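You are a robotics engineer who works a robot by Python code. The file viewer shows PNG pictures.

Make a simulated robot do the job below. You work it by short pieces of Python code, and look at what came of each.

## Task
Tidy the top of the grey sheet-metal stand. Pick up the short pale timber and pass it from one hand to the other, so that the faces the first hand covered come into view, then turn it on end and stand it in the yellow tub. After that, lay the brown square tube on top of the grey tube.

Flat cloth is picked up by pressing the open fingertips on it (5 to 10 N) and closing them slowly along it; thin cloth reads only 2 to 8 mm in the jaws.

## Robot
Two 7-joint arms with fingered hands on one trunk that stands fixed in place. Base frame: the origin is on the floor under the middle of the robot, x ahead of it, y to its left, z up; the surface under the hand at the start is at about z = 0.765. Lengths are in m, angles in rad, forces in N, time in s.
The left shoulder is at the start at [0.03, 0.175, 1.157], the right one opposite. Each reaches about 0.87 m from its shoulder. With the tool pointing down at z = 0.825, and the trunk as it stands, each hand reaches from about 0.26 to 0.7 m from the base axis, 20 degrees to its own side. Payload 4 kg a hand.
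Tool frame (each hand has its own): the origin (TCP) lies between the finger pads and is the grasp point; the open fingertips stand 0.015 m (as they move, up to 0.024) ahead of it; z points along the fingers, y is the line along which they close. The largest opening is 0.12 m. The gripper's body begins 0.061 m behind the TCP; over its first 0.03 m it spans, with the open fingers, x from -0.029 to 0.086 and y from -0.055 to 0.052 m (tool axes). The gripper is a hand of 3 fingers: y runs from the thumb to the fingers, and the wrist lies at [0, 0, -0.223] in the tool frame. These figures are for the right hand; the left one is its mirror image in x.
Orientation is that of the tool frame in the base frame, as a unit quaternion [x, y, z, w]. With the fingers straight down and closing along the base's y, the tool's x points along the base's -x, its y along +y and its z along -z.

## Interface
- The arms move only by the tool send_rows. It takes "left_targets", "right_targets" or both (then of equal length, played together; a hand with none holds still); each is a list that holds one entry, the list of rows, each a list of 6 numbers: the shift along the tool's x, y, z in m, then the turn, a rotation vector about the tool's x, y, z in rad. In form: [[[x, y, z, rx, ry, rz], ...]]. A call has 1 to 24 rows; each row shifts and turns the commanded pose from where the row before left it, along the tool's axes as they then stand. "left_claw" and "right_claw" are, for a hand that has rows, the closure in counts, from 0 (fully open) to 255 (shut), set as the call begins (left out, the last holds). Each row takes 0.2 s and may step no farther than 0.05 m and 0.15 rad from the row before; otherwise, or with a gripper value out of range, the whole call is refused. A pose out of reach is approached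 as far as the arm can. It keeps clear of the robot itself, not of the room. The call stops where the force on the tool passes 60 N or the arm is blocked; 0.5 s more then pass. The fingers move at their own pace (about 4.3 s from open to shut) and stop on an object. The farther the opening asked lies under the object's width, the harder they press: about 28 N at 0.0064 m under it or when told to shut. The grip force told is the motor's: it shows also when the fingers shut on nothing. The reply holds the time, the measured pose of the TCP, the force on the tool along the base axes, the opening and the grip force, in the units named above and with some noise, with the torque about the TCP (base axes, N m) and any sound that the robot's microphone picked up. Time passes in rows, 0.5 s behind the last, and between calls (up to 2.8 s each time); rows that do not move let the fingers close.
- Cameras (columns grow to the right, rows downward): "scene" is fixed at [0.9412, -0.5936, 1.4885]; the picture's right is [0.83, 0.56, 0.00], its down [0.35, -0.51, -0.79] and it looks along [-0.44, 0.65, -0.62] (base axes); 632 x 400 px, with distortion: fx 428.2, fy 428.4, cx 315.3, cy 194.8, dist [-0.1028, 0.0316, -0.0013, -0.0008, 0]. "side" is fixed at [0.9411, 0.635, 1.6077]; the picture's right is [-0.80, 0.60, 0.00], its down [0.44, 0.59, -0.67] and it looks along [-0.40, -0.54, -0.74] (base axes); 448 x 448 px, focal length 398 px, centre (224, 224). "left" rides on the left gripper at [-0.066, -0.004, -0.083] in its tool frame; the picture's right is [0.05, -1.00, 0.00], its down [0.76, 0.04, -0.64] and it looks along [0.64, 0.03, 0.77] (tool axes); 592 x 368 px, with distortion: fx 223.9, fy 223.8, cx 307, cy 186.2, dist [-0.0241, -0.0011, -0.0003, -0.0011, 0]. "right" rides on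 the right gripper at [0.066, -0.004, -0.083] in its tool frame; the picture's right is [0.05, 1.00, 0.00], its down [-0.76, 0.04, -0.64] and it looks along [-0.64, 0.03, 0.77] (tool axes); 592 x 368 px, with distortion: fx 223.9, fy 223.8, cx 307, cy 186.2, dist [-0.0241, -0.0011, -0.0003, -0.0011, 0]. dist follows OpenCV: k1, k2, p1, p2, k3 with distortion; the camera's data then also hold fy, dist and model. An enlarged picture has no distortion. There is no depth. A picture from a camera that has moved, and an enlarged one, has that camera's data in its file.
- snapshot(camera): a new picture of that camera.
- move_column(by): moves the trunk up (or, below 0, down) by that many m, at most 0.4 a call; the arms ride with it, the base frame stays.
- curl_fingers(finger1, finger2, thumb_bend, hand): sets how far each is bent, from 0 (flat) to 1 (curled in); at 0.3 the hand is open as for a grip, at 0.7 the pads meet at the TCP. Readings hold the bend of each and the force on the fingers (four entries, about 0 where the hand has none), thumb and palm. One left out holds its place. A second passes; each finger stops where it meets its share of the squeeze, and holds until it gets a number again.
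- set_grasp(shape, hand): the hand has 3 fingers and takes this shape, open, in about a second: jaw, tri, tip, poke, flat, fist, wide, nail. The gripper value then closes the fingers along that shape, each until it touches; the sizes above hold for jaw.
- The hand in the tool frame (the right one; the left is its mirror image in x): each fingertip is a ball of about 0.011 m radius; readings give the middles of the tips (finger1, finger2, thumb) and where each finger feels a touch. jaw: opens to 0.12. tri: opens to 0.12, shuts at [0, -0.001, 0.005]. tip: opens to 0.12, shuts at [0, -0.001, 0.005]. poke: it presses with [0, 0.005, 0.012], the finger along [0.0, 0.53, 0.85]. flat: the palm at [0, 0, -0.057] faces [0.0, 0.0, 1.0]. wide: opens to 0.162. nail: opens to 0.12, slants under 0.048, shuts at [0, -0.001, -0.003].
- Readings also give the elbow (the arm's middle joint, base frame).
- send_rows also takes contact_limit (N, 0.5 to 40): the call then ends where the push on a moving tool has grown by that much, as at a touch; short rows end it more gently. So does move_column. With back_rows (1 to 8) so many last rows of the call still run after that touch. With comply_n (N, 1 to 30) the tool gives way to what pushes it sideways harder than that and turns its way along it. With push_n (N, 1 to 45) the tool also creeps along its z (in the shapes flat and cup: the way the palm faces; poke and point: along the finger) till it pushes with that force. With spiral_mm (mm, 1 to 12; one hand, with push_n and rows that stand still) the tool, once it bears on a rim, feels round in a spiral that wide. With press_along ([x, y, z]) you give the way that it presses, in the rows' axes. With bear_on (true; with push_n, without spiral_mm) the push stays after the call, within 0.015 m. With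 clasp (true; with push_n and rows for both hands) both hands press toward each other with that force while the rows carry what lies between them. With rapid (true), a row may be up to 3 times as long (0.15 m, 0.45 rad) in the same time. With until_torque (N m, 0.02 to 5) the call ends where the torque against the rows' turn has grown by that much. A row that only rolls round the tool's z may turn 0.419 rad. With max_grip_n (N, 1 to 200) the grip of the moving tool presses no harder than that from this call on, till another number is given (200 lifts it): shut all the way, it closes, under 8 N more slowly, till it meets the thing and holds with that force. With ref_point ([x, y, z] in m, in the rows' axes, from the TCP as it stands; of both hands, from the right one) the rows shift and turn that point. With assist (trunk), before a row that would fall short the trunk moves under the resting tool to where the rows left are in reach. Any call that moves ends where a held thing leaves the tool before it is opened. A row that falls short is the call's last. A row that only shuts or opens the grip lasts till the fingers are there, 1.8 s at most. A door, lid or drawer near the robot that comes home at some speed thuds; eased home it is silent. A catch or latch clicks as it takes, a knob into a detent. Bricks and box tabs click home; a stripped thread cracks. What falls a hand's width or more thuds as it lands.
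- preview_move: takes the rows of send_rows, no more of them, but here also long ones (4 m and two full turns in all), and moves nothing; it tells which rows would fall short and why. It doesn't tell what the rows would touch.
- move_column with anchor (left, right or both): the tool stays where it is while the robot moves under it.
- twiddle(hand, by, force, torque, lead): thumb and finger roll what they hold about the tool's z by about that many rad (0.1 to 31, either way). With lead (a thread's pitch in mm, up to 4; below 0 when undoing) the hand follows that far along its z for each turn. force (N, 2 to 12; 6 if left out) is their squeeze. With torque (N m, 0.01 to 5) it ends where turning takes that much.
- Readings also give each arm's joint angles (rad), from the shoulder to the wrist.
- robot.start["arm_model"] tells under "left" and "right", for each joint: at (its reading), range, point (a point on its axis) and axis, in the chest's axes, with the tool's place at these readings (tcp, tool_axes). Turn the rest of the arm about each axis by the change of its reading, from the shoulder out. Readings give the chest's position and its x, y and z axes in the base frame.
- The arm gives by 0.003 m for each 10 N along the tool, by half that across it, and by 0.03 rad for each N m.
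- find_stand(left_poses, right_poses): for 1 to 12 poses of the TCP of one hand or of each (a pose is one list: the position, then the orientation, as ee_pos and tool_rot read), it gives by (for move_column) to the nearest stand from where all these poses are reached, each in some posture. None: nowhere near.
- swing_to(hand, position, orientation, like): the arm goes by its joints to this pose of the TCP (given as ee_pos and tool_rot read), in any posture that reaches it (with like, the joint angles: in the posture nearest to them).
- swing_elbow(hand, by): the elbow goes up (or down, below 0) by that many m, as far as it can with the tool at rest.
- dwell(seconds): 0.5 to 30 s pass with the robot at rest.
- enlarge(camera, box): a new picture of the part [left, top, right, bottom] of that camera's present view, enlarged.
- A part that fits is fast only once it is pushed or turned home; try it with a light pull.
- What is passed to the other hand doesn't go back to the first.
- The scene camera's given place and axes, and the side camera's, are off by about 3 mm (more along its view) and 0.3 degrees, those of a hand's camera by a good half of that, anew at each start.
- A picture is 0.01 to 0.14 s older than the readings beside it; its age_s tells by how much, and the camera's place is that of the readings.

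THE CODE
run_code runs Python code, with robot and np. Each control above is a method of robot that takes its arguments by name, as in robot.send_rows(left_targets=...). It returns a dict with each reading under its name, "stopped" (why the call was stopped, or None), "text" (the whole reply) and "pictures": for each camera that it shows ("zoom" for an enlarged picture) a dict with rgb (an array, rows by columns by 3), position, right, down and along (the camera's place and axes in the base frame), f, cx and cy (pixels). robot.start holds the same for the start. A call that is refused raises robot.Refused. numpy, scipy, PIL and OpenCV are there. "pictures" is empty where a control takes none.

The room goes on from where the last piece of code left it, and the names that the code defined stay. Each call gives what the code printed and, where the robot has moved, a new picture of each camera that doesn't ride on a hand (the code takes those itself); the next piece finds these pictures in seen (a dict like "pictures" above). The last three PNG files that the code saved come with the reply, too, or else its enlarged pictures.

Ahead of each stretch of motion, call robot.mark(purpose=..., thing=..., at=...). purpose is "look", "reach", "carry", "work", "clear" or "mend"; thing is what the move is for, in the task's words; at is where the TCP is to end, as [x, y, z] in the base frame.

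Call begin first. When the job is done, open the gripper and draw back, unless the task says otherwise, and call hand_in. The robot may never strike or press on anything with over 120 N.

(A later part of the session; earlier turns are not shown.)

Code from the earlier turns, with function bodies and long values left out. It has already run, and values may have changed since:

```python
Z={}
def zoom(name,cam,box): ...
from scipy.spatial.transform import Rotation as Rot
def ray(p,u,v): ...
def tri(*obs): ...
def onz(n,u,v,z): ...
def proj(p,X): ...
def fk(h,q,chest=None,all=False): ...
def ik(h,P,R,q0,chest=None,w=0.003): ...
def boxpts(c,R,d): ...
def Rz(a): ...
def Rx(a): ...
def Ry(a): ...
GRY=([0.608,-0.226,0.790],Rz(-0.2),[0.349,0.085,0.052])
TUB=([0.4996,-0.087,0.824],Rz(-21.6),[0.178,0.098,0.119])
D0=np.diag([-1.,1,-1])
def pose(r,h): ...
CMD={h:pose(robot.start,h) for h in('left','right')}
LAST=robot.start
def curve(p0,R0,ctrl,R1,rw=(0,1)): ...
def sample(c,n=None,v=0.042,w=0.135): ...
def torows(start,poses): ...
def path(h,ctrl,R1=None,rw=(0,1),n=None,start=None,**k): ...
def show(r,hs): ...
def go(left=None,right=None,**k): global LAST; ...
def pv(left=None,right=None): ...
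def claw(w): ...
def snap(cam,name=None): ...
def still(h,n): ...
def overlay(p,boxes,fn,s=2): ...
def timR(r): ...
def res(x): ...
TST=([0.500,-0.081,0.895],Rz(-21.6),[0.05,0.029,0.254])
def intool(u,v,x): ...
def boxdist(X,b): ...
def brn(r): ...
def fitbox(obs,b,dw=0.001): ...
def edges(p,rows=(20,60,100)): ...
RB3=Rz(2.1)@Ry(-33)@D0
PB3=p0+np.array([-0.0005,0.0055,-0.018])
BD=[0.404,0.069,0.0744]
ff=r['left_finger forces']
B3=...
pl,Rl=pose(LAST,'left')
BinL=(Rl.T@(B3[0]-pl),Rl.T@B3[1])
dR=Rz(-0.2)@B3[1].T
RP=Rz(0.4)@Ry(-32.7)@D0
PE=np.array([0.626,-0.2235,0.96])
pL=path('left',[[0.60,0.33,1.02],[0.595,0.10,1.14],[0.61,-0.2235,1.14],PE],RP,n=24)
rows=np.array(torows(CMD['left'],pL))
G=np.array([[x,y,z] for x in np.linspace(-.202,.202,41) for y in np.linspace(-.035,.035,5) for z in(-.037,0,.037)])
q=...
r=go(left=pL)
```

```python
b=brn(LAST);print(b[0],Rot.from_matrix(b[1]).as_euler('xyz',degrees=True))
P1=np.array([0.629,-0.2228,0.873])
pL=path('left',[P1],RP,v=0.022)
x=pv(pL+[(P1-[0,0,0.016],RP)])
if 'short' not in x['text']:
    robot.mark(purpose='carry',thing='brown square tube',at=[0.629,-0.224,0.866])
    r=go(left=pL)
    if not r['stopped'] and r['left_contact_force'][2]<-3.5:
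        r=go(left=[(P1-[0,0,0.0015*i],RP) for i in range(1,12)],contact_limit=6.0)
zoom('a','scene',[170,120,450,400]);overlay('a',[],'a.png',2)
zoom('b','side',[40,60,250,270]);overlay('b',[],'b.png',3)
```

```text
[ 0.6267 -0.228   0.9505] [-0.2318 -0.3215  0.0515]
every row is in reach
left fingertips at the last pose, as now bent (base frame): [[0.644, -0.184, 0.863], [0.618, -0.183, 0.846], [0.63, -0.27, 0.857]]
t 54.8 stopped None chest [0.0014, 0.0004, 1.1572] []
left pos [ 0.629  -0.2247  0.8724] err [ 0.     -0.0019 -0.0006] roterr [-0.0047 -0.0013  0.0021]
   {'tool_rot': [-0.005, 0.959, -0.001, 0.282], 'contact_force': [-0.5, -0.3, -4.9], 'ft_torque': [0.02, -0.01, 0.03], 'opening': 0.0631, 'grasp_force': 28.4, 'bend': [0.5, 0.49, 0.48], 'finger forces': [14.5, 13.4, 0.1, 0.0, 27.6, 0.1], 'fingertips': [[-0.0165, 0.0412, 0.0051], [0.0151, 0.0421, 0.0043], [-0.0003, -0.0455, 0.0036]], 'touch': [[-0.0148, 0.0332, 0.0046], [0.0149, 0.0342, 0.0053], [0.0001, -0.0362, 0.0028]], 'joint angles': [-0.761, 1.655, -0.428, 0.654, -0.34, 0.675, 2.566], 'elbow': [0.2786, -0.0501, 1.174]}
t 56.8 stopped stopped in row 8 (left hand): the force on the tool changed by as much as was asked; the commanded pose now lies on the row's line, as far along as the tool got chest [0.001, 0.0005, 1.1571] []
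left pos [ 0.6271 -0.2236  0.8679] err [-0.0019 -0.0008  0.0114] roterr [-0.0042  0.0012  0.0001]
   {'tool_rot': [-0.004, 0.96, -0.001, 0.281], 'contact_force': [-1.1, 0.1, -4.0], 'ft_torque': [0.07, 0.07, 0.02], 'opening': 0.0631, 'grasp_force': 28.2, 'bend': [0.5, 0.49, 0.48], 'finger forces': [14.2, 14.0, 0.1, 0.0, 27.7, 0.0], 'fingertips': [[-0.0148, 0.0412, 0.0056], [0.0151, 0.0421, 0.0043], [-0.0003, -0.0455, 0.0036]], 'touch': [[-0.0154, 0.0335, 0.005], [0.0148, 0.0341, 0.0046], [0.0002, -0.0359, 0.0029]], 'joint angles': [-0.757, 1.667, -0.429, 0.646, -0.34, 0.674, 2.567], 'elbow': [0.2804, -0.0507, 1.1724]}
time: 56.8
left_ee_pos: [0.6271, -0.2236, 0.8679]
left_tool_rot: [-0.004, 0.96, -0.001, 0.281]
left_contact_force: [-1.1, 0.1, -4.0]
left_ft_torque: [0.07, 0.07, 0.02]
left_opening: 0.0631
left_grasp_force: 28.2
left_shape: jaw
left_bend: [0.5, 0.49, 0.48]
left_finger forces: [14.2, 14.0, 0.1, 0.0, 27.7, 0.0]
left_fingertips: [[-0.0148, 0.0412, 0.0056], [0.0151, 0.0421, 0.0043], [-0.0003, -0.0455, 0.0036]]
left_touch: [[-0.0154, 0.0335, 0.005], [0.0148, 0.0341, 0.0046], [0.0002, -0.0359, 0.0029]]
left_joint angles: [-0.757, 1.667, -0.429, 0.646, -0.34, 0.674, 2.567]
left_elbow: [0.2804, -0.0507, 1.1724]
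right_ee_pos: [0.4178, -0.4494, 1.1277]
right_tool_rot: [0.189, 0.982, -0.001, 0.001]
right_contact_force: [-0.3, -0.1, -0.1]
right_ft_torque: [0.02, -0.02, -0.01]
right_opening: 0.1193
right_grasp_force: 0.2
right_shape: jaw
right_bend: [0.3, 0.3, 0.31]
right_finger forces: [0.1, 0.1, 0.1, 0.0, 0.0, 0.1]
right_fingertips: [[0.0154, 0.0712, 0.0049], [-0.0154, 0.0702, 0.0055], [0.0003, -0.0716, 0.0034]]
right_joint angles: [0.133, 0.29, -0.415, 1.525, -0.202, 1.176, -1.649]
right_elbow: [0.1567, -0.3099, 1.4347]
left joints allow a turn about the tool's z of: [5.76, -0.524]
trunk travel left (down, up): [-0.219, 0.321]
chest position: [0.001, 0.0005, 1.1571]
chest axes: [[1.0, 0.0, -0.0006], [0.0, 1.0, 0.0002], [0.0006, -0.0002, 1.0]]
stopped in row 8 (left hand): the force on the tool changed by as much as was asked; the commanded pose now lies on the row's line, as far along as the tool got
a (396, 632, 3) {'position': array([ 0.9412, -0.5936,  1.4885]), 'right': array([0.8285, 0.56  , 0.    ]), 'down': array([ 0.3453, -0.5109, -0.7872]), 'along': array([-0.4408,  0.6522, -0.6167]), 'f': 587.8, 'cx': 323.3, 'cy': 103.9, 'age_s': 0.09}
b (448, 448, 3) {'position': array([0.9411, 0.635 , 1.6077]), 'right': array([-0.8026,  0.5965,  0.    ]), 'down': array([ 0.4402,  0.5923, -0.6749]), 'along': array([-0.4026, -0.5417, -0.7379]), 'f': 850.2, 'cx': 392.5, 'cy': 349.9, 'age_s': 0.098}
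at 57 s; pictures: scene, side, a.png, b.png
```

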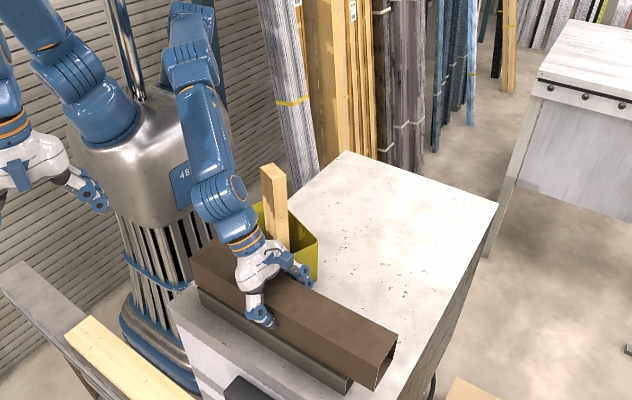

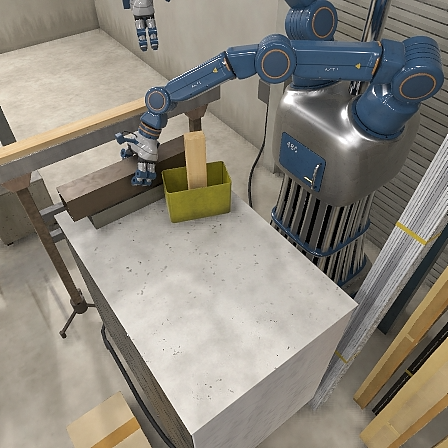

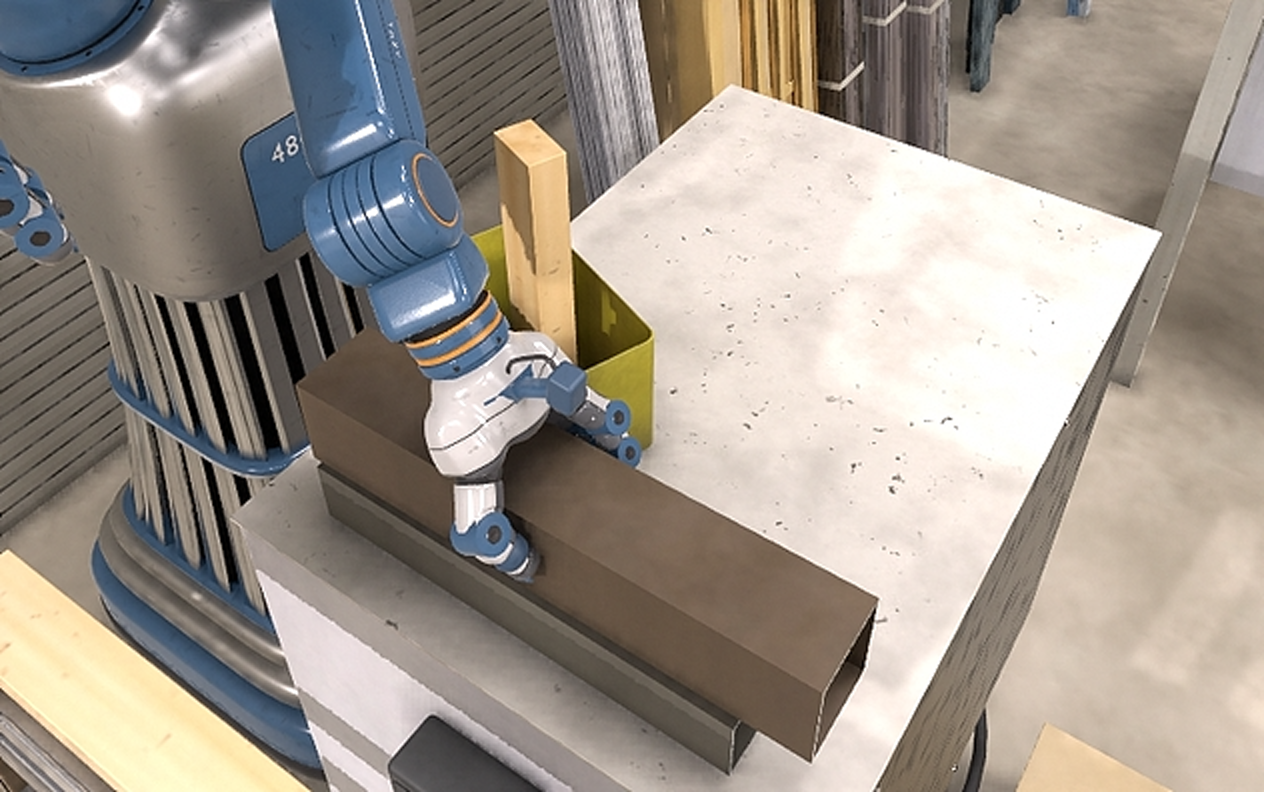

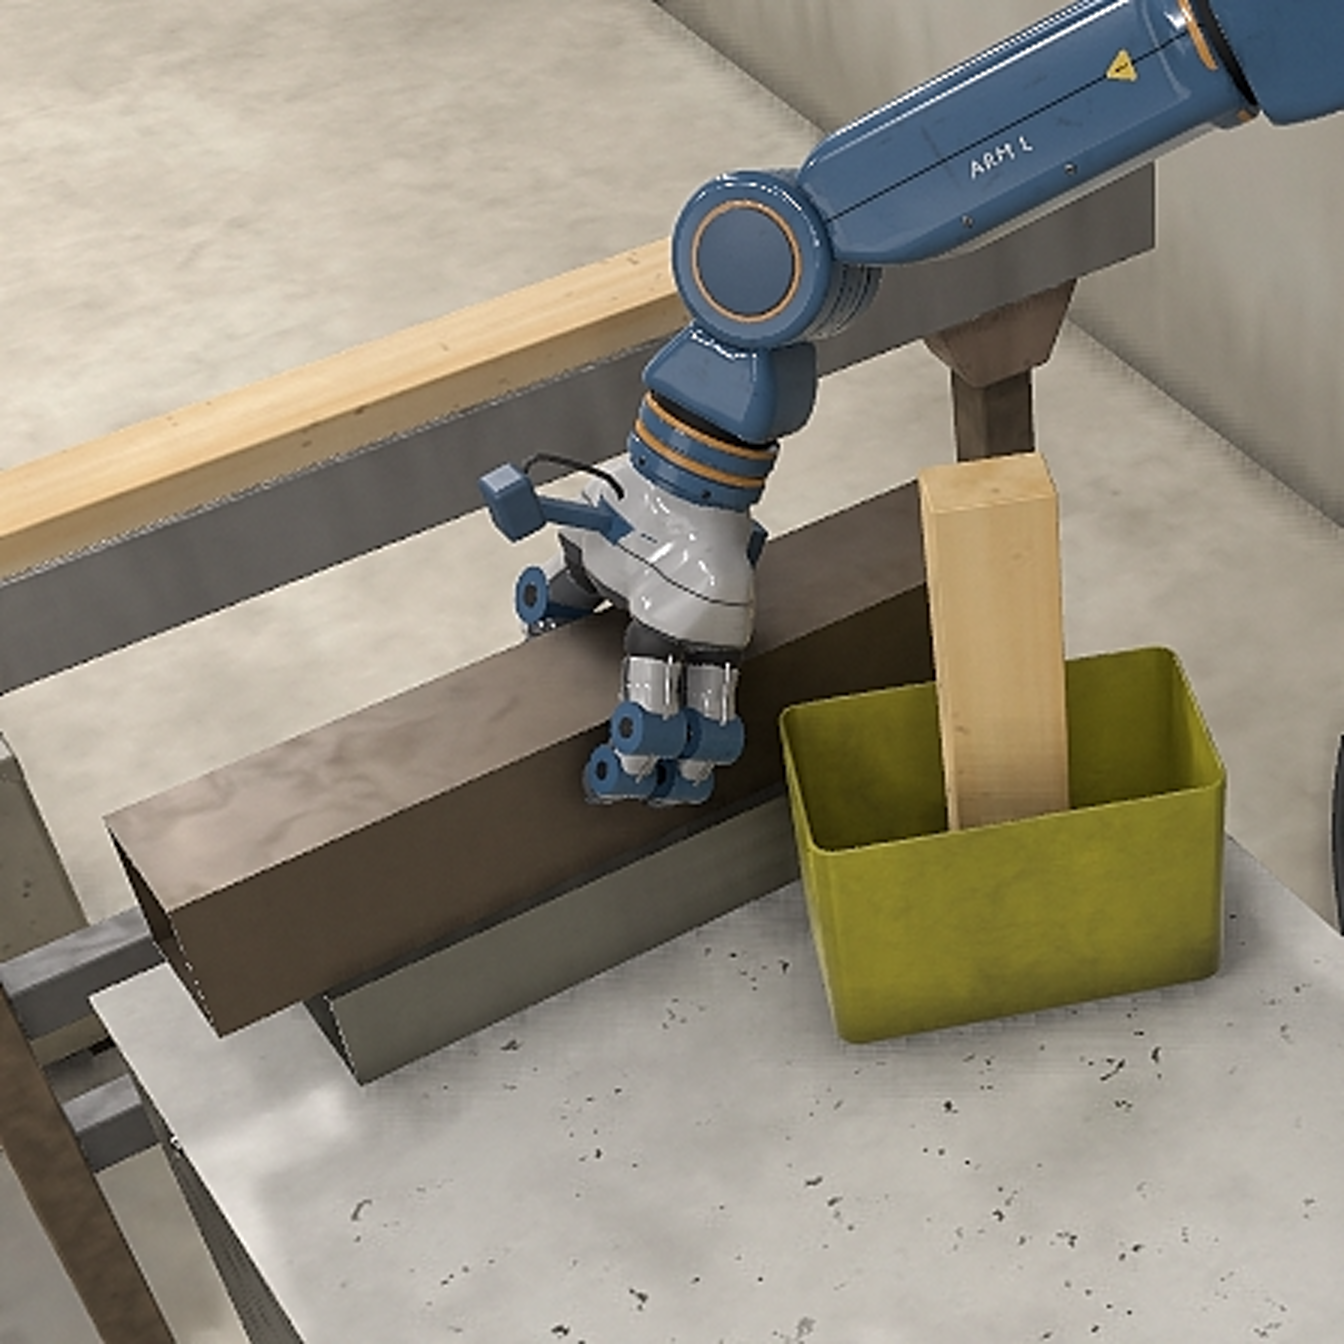

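```python
p0,R0=CMD['left'];END=np.array([0.58,-0.21,1.15])
robot.mark(purpose='clear',thing='brown square tube',at=[float(v) for v in END])
r=go(left=[(p0-[0,0,0.001],R0)]*3,left_claw=claw(0.092))
pL=path('left',[p0+[0,0,0.06],p0+[0,0,0.12],END],v=0.036)
x=pv(pL)
if r['left_opening']>0.084 and max(r['left_finger forces'])<1 and 'short' not in x['text']:
    r=go(left=pL,left_claw=0)
BF=([0.628,-0.2265,0.854],Rz(0),BD)
zoom('a','scene',[170,140,450,400]);overlay('a',[BF,GRY,TUB,TST],'a.png',2)
zoom('b','side',[40,80,250,290]);overlay('b',[],'b.png',2)
snap('left','l20');overlay('l20',[],'o1.png')
```

```text
t 58.5 stopped None chest [0.0005, 0.0002, 1.1566] []
left pos [ 0.6275 -0.2234  0.8668] err [ 0.0004  0.0002 -0.0001] roterr [-0.0044 -0.0025  0.0008]
   {'tool_rot': [-0.005, 0.959, -0.003, 0.282], 'contact_force': [-0.5, -0.7, 0.2], 'mean force': [0.0, -0.11, 0.15], 'ft_torque': [0.01, -0.02, 0.02], 'opening': 0.0911, 'grasp_force': 0.1, 'bend': [0.39, 0.39, 0.39], 'finger forces': [0.1, 0.0, 0.1, 0.0, 0.1, 0.1], 'fingertips': [[-0.0149, 0.0562, 0.005], [0.0149, 0.0573, 0.0042], [0.0001, -0.0576, 0.0029]], 'joint angles': [-0.756, 1.67, -0.431, 0.644, -0.34, 0.668, 2.569], 'elbow': [0.2775, -0.0462, 1.1673]}
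every row is in reach
left fingertips at the last pose, as now bent (base frame): [[0.595, -0.154, 1.153], [0.57, -0.154, 1.138], [0.582, -0.268, 1.148]]
t 61.3 stopped None chest [0.0004, 0.0002, 1.1566] []
left pos [ 0.5786 -0.2097  1.1506] err [-0.0014  0.0003  0.0006] roterr [-0.0044 -0.0025  0.0008]
   {'tool_rot': [-0.005, 0.959, -0.003, 0.282], 'contact_force': [0.6, -0.7, 0.6], 'ft_torque': [0.01, 0.01, 0.0], 'opening': 0.1193, 'grasp_force': 0.0, 'bend': [0.3, 0.29, 0.3], 'finger forces': [0.1, 0.0, 0.0, 0.1, 0.1, 0.0], 'fingertips': [[-0.0144, 0.071, 0.0056], [0.0146, 0.071, 0.0048], [-0.0002, -0.0707, 0.0036]], 'joint angles': [-0.965, 1.091, -0.433, 0.944, -0.302, 0.962, 2.421], 'elbow': [0.22, -0.0132, 1.361]}
a (396, 632, 3) {'position': array([ 0.9412, -0.5936,  1.4885]), 'right': array([0.8285, 0.56  , 0.    ]), 'down': array([ 0.3453, -0.5109, -0.7872]), 'along': array([-0.4408,  0.6522, -0.6167]), 'f': 632.4, 'cx': 323.9, 'cy': 81.7, 'age_s': 0.083}
b (448, 448, 3) {'position': array([0.9411, 0.635 , 1.6077]), 'right': array([-0.8026,  0.5965,  0.    ]), 'down': array([ 0.4402,  0.5923, -0.6749]), 'along': array([-0.4026, -0.5417, -0.7379]), 'f': 850.2, 'cx': 392.5, 'cy': 307.2, 'age_s': 0.092}
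at 61 s; pictures: scene, side, a.png, b.png, o1.png
```

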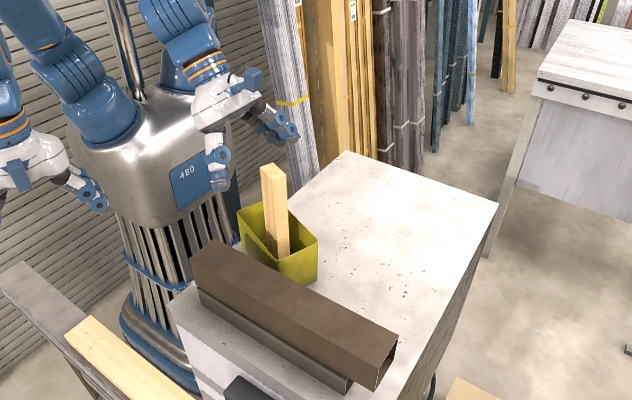

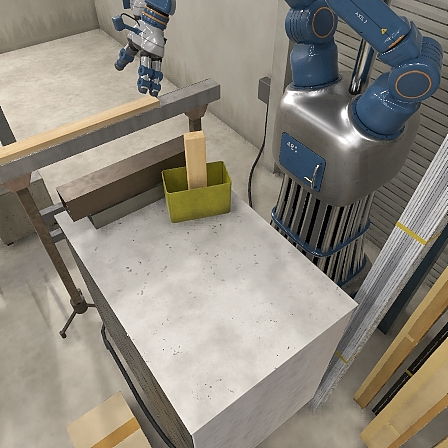

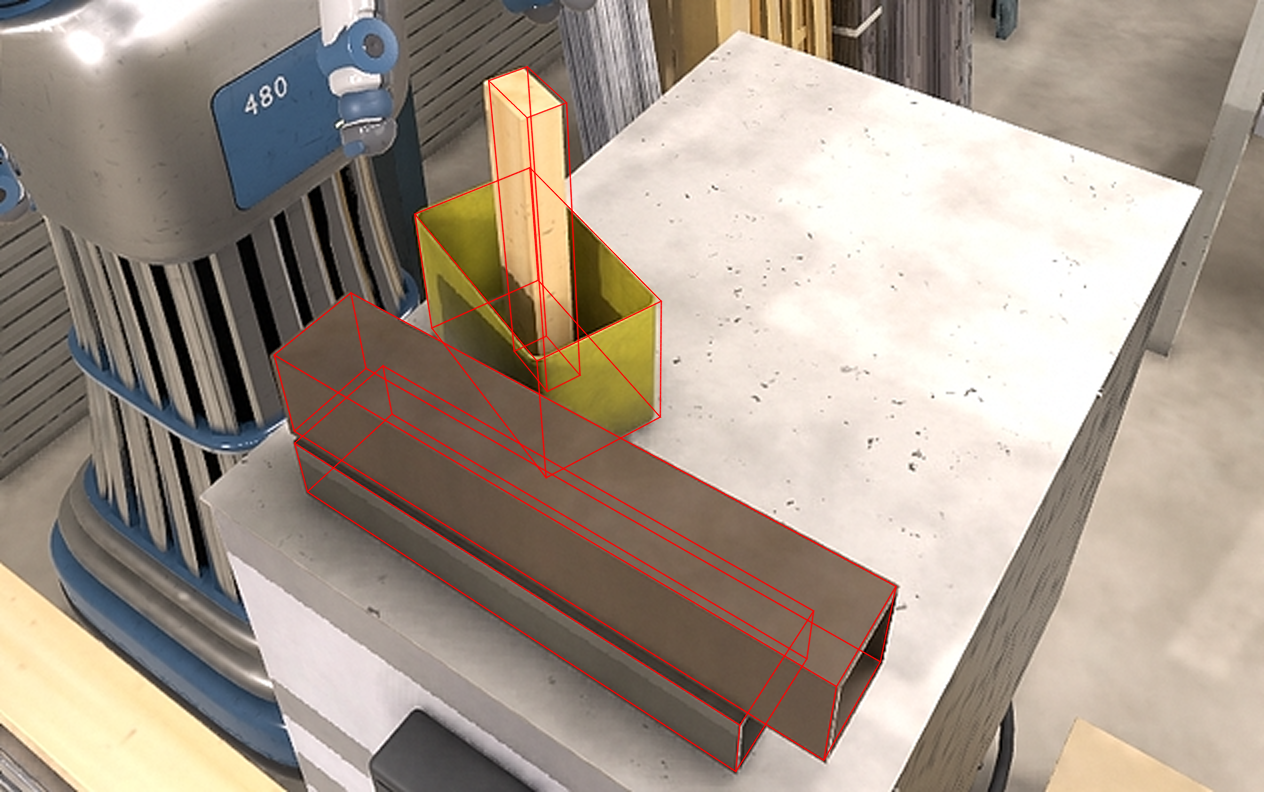

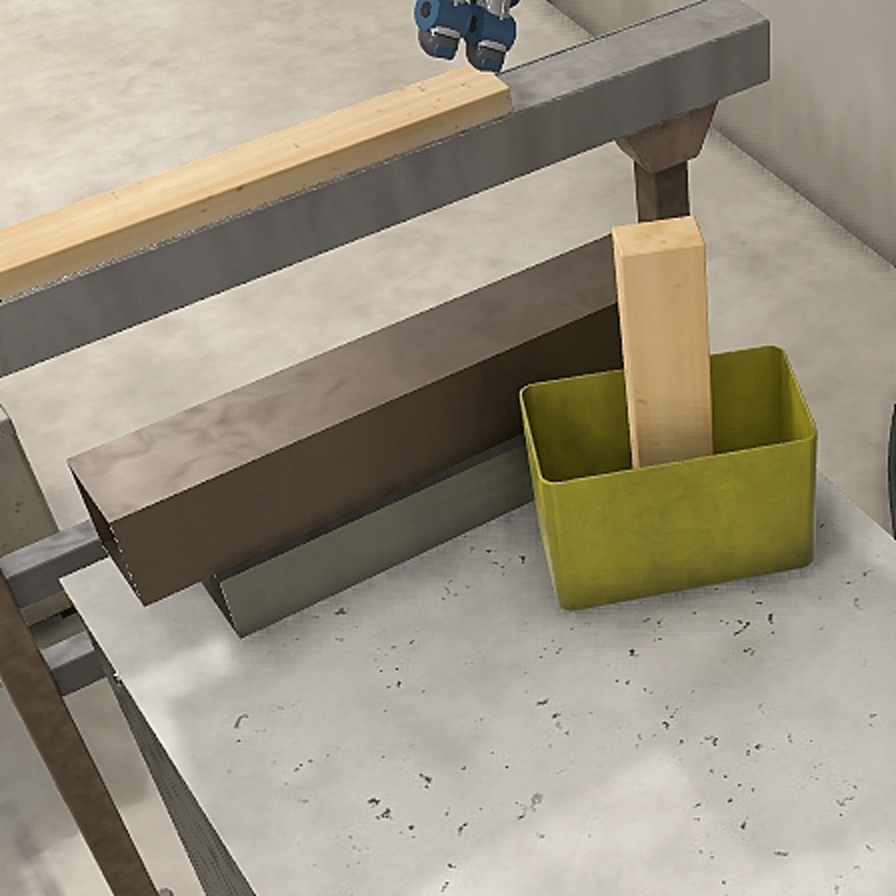

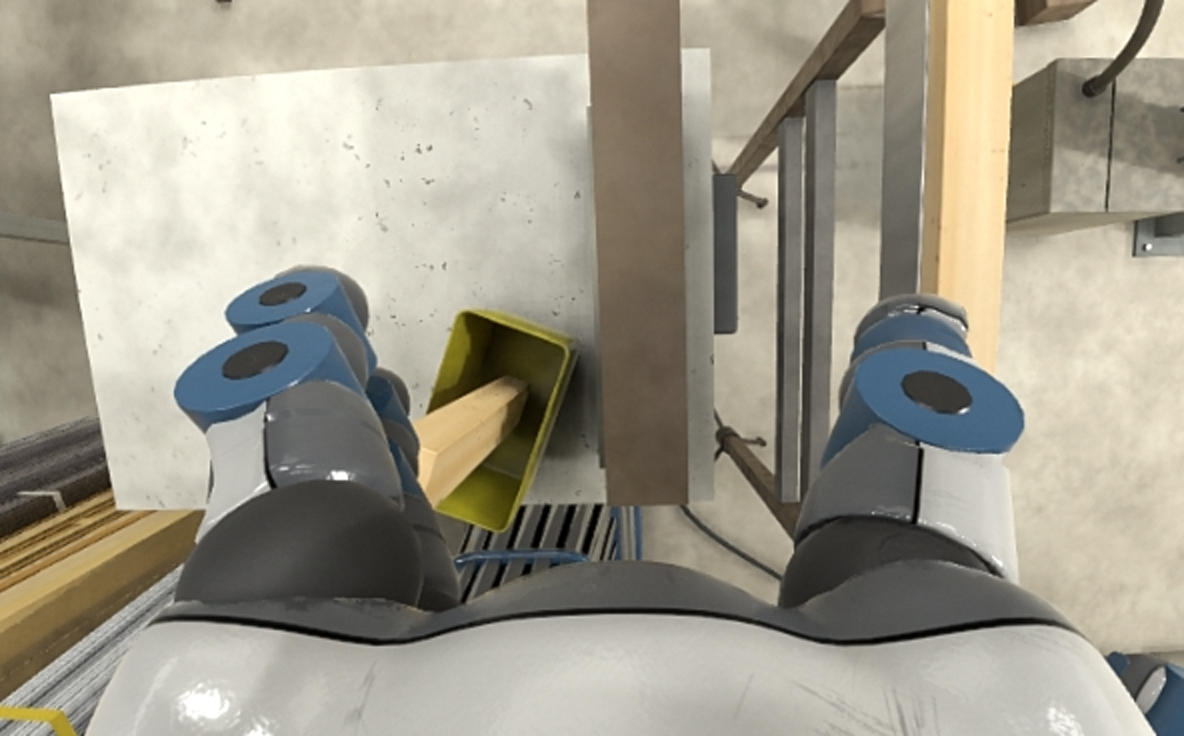

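Request:
hand_in()

```text
Handed in.
```

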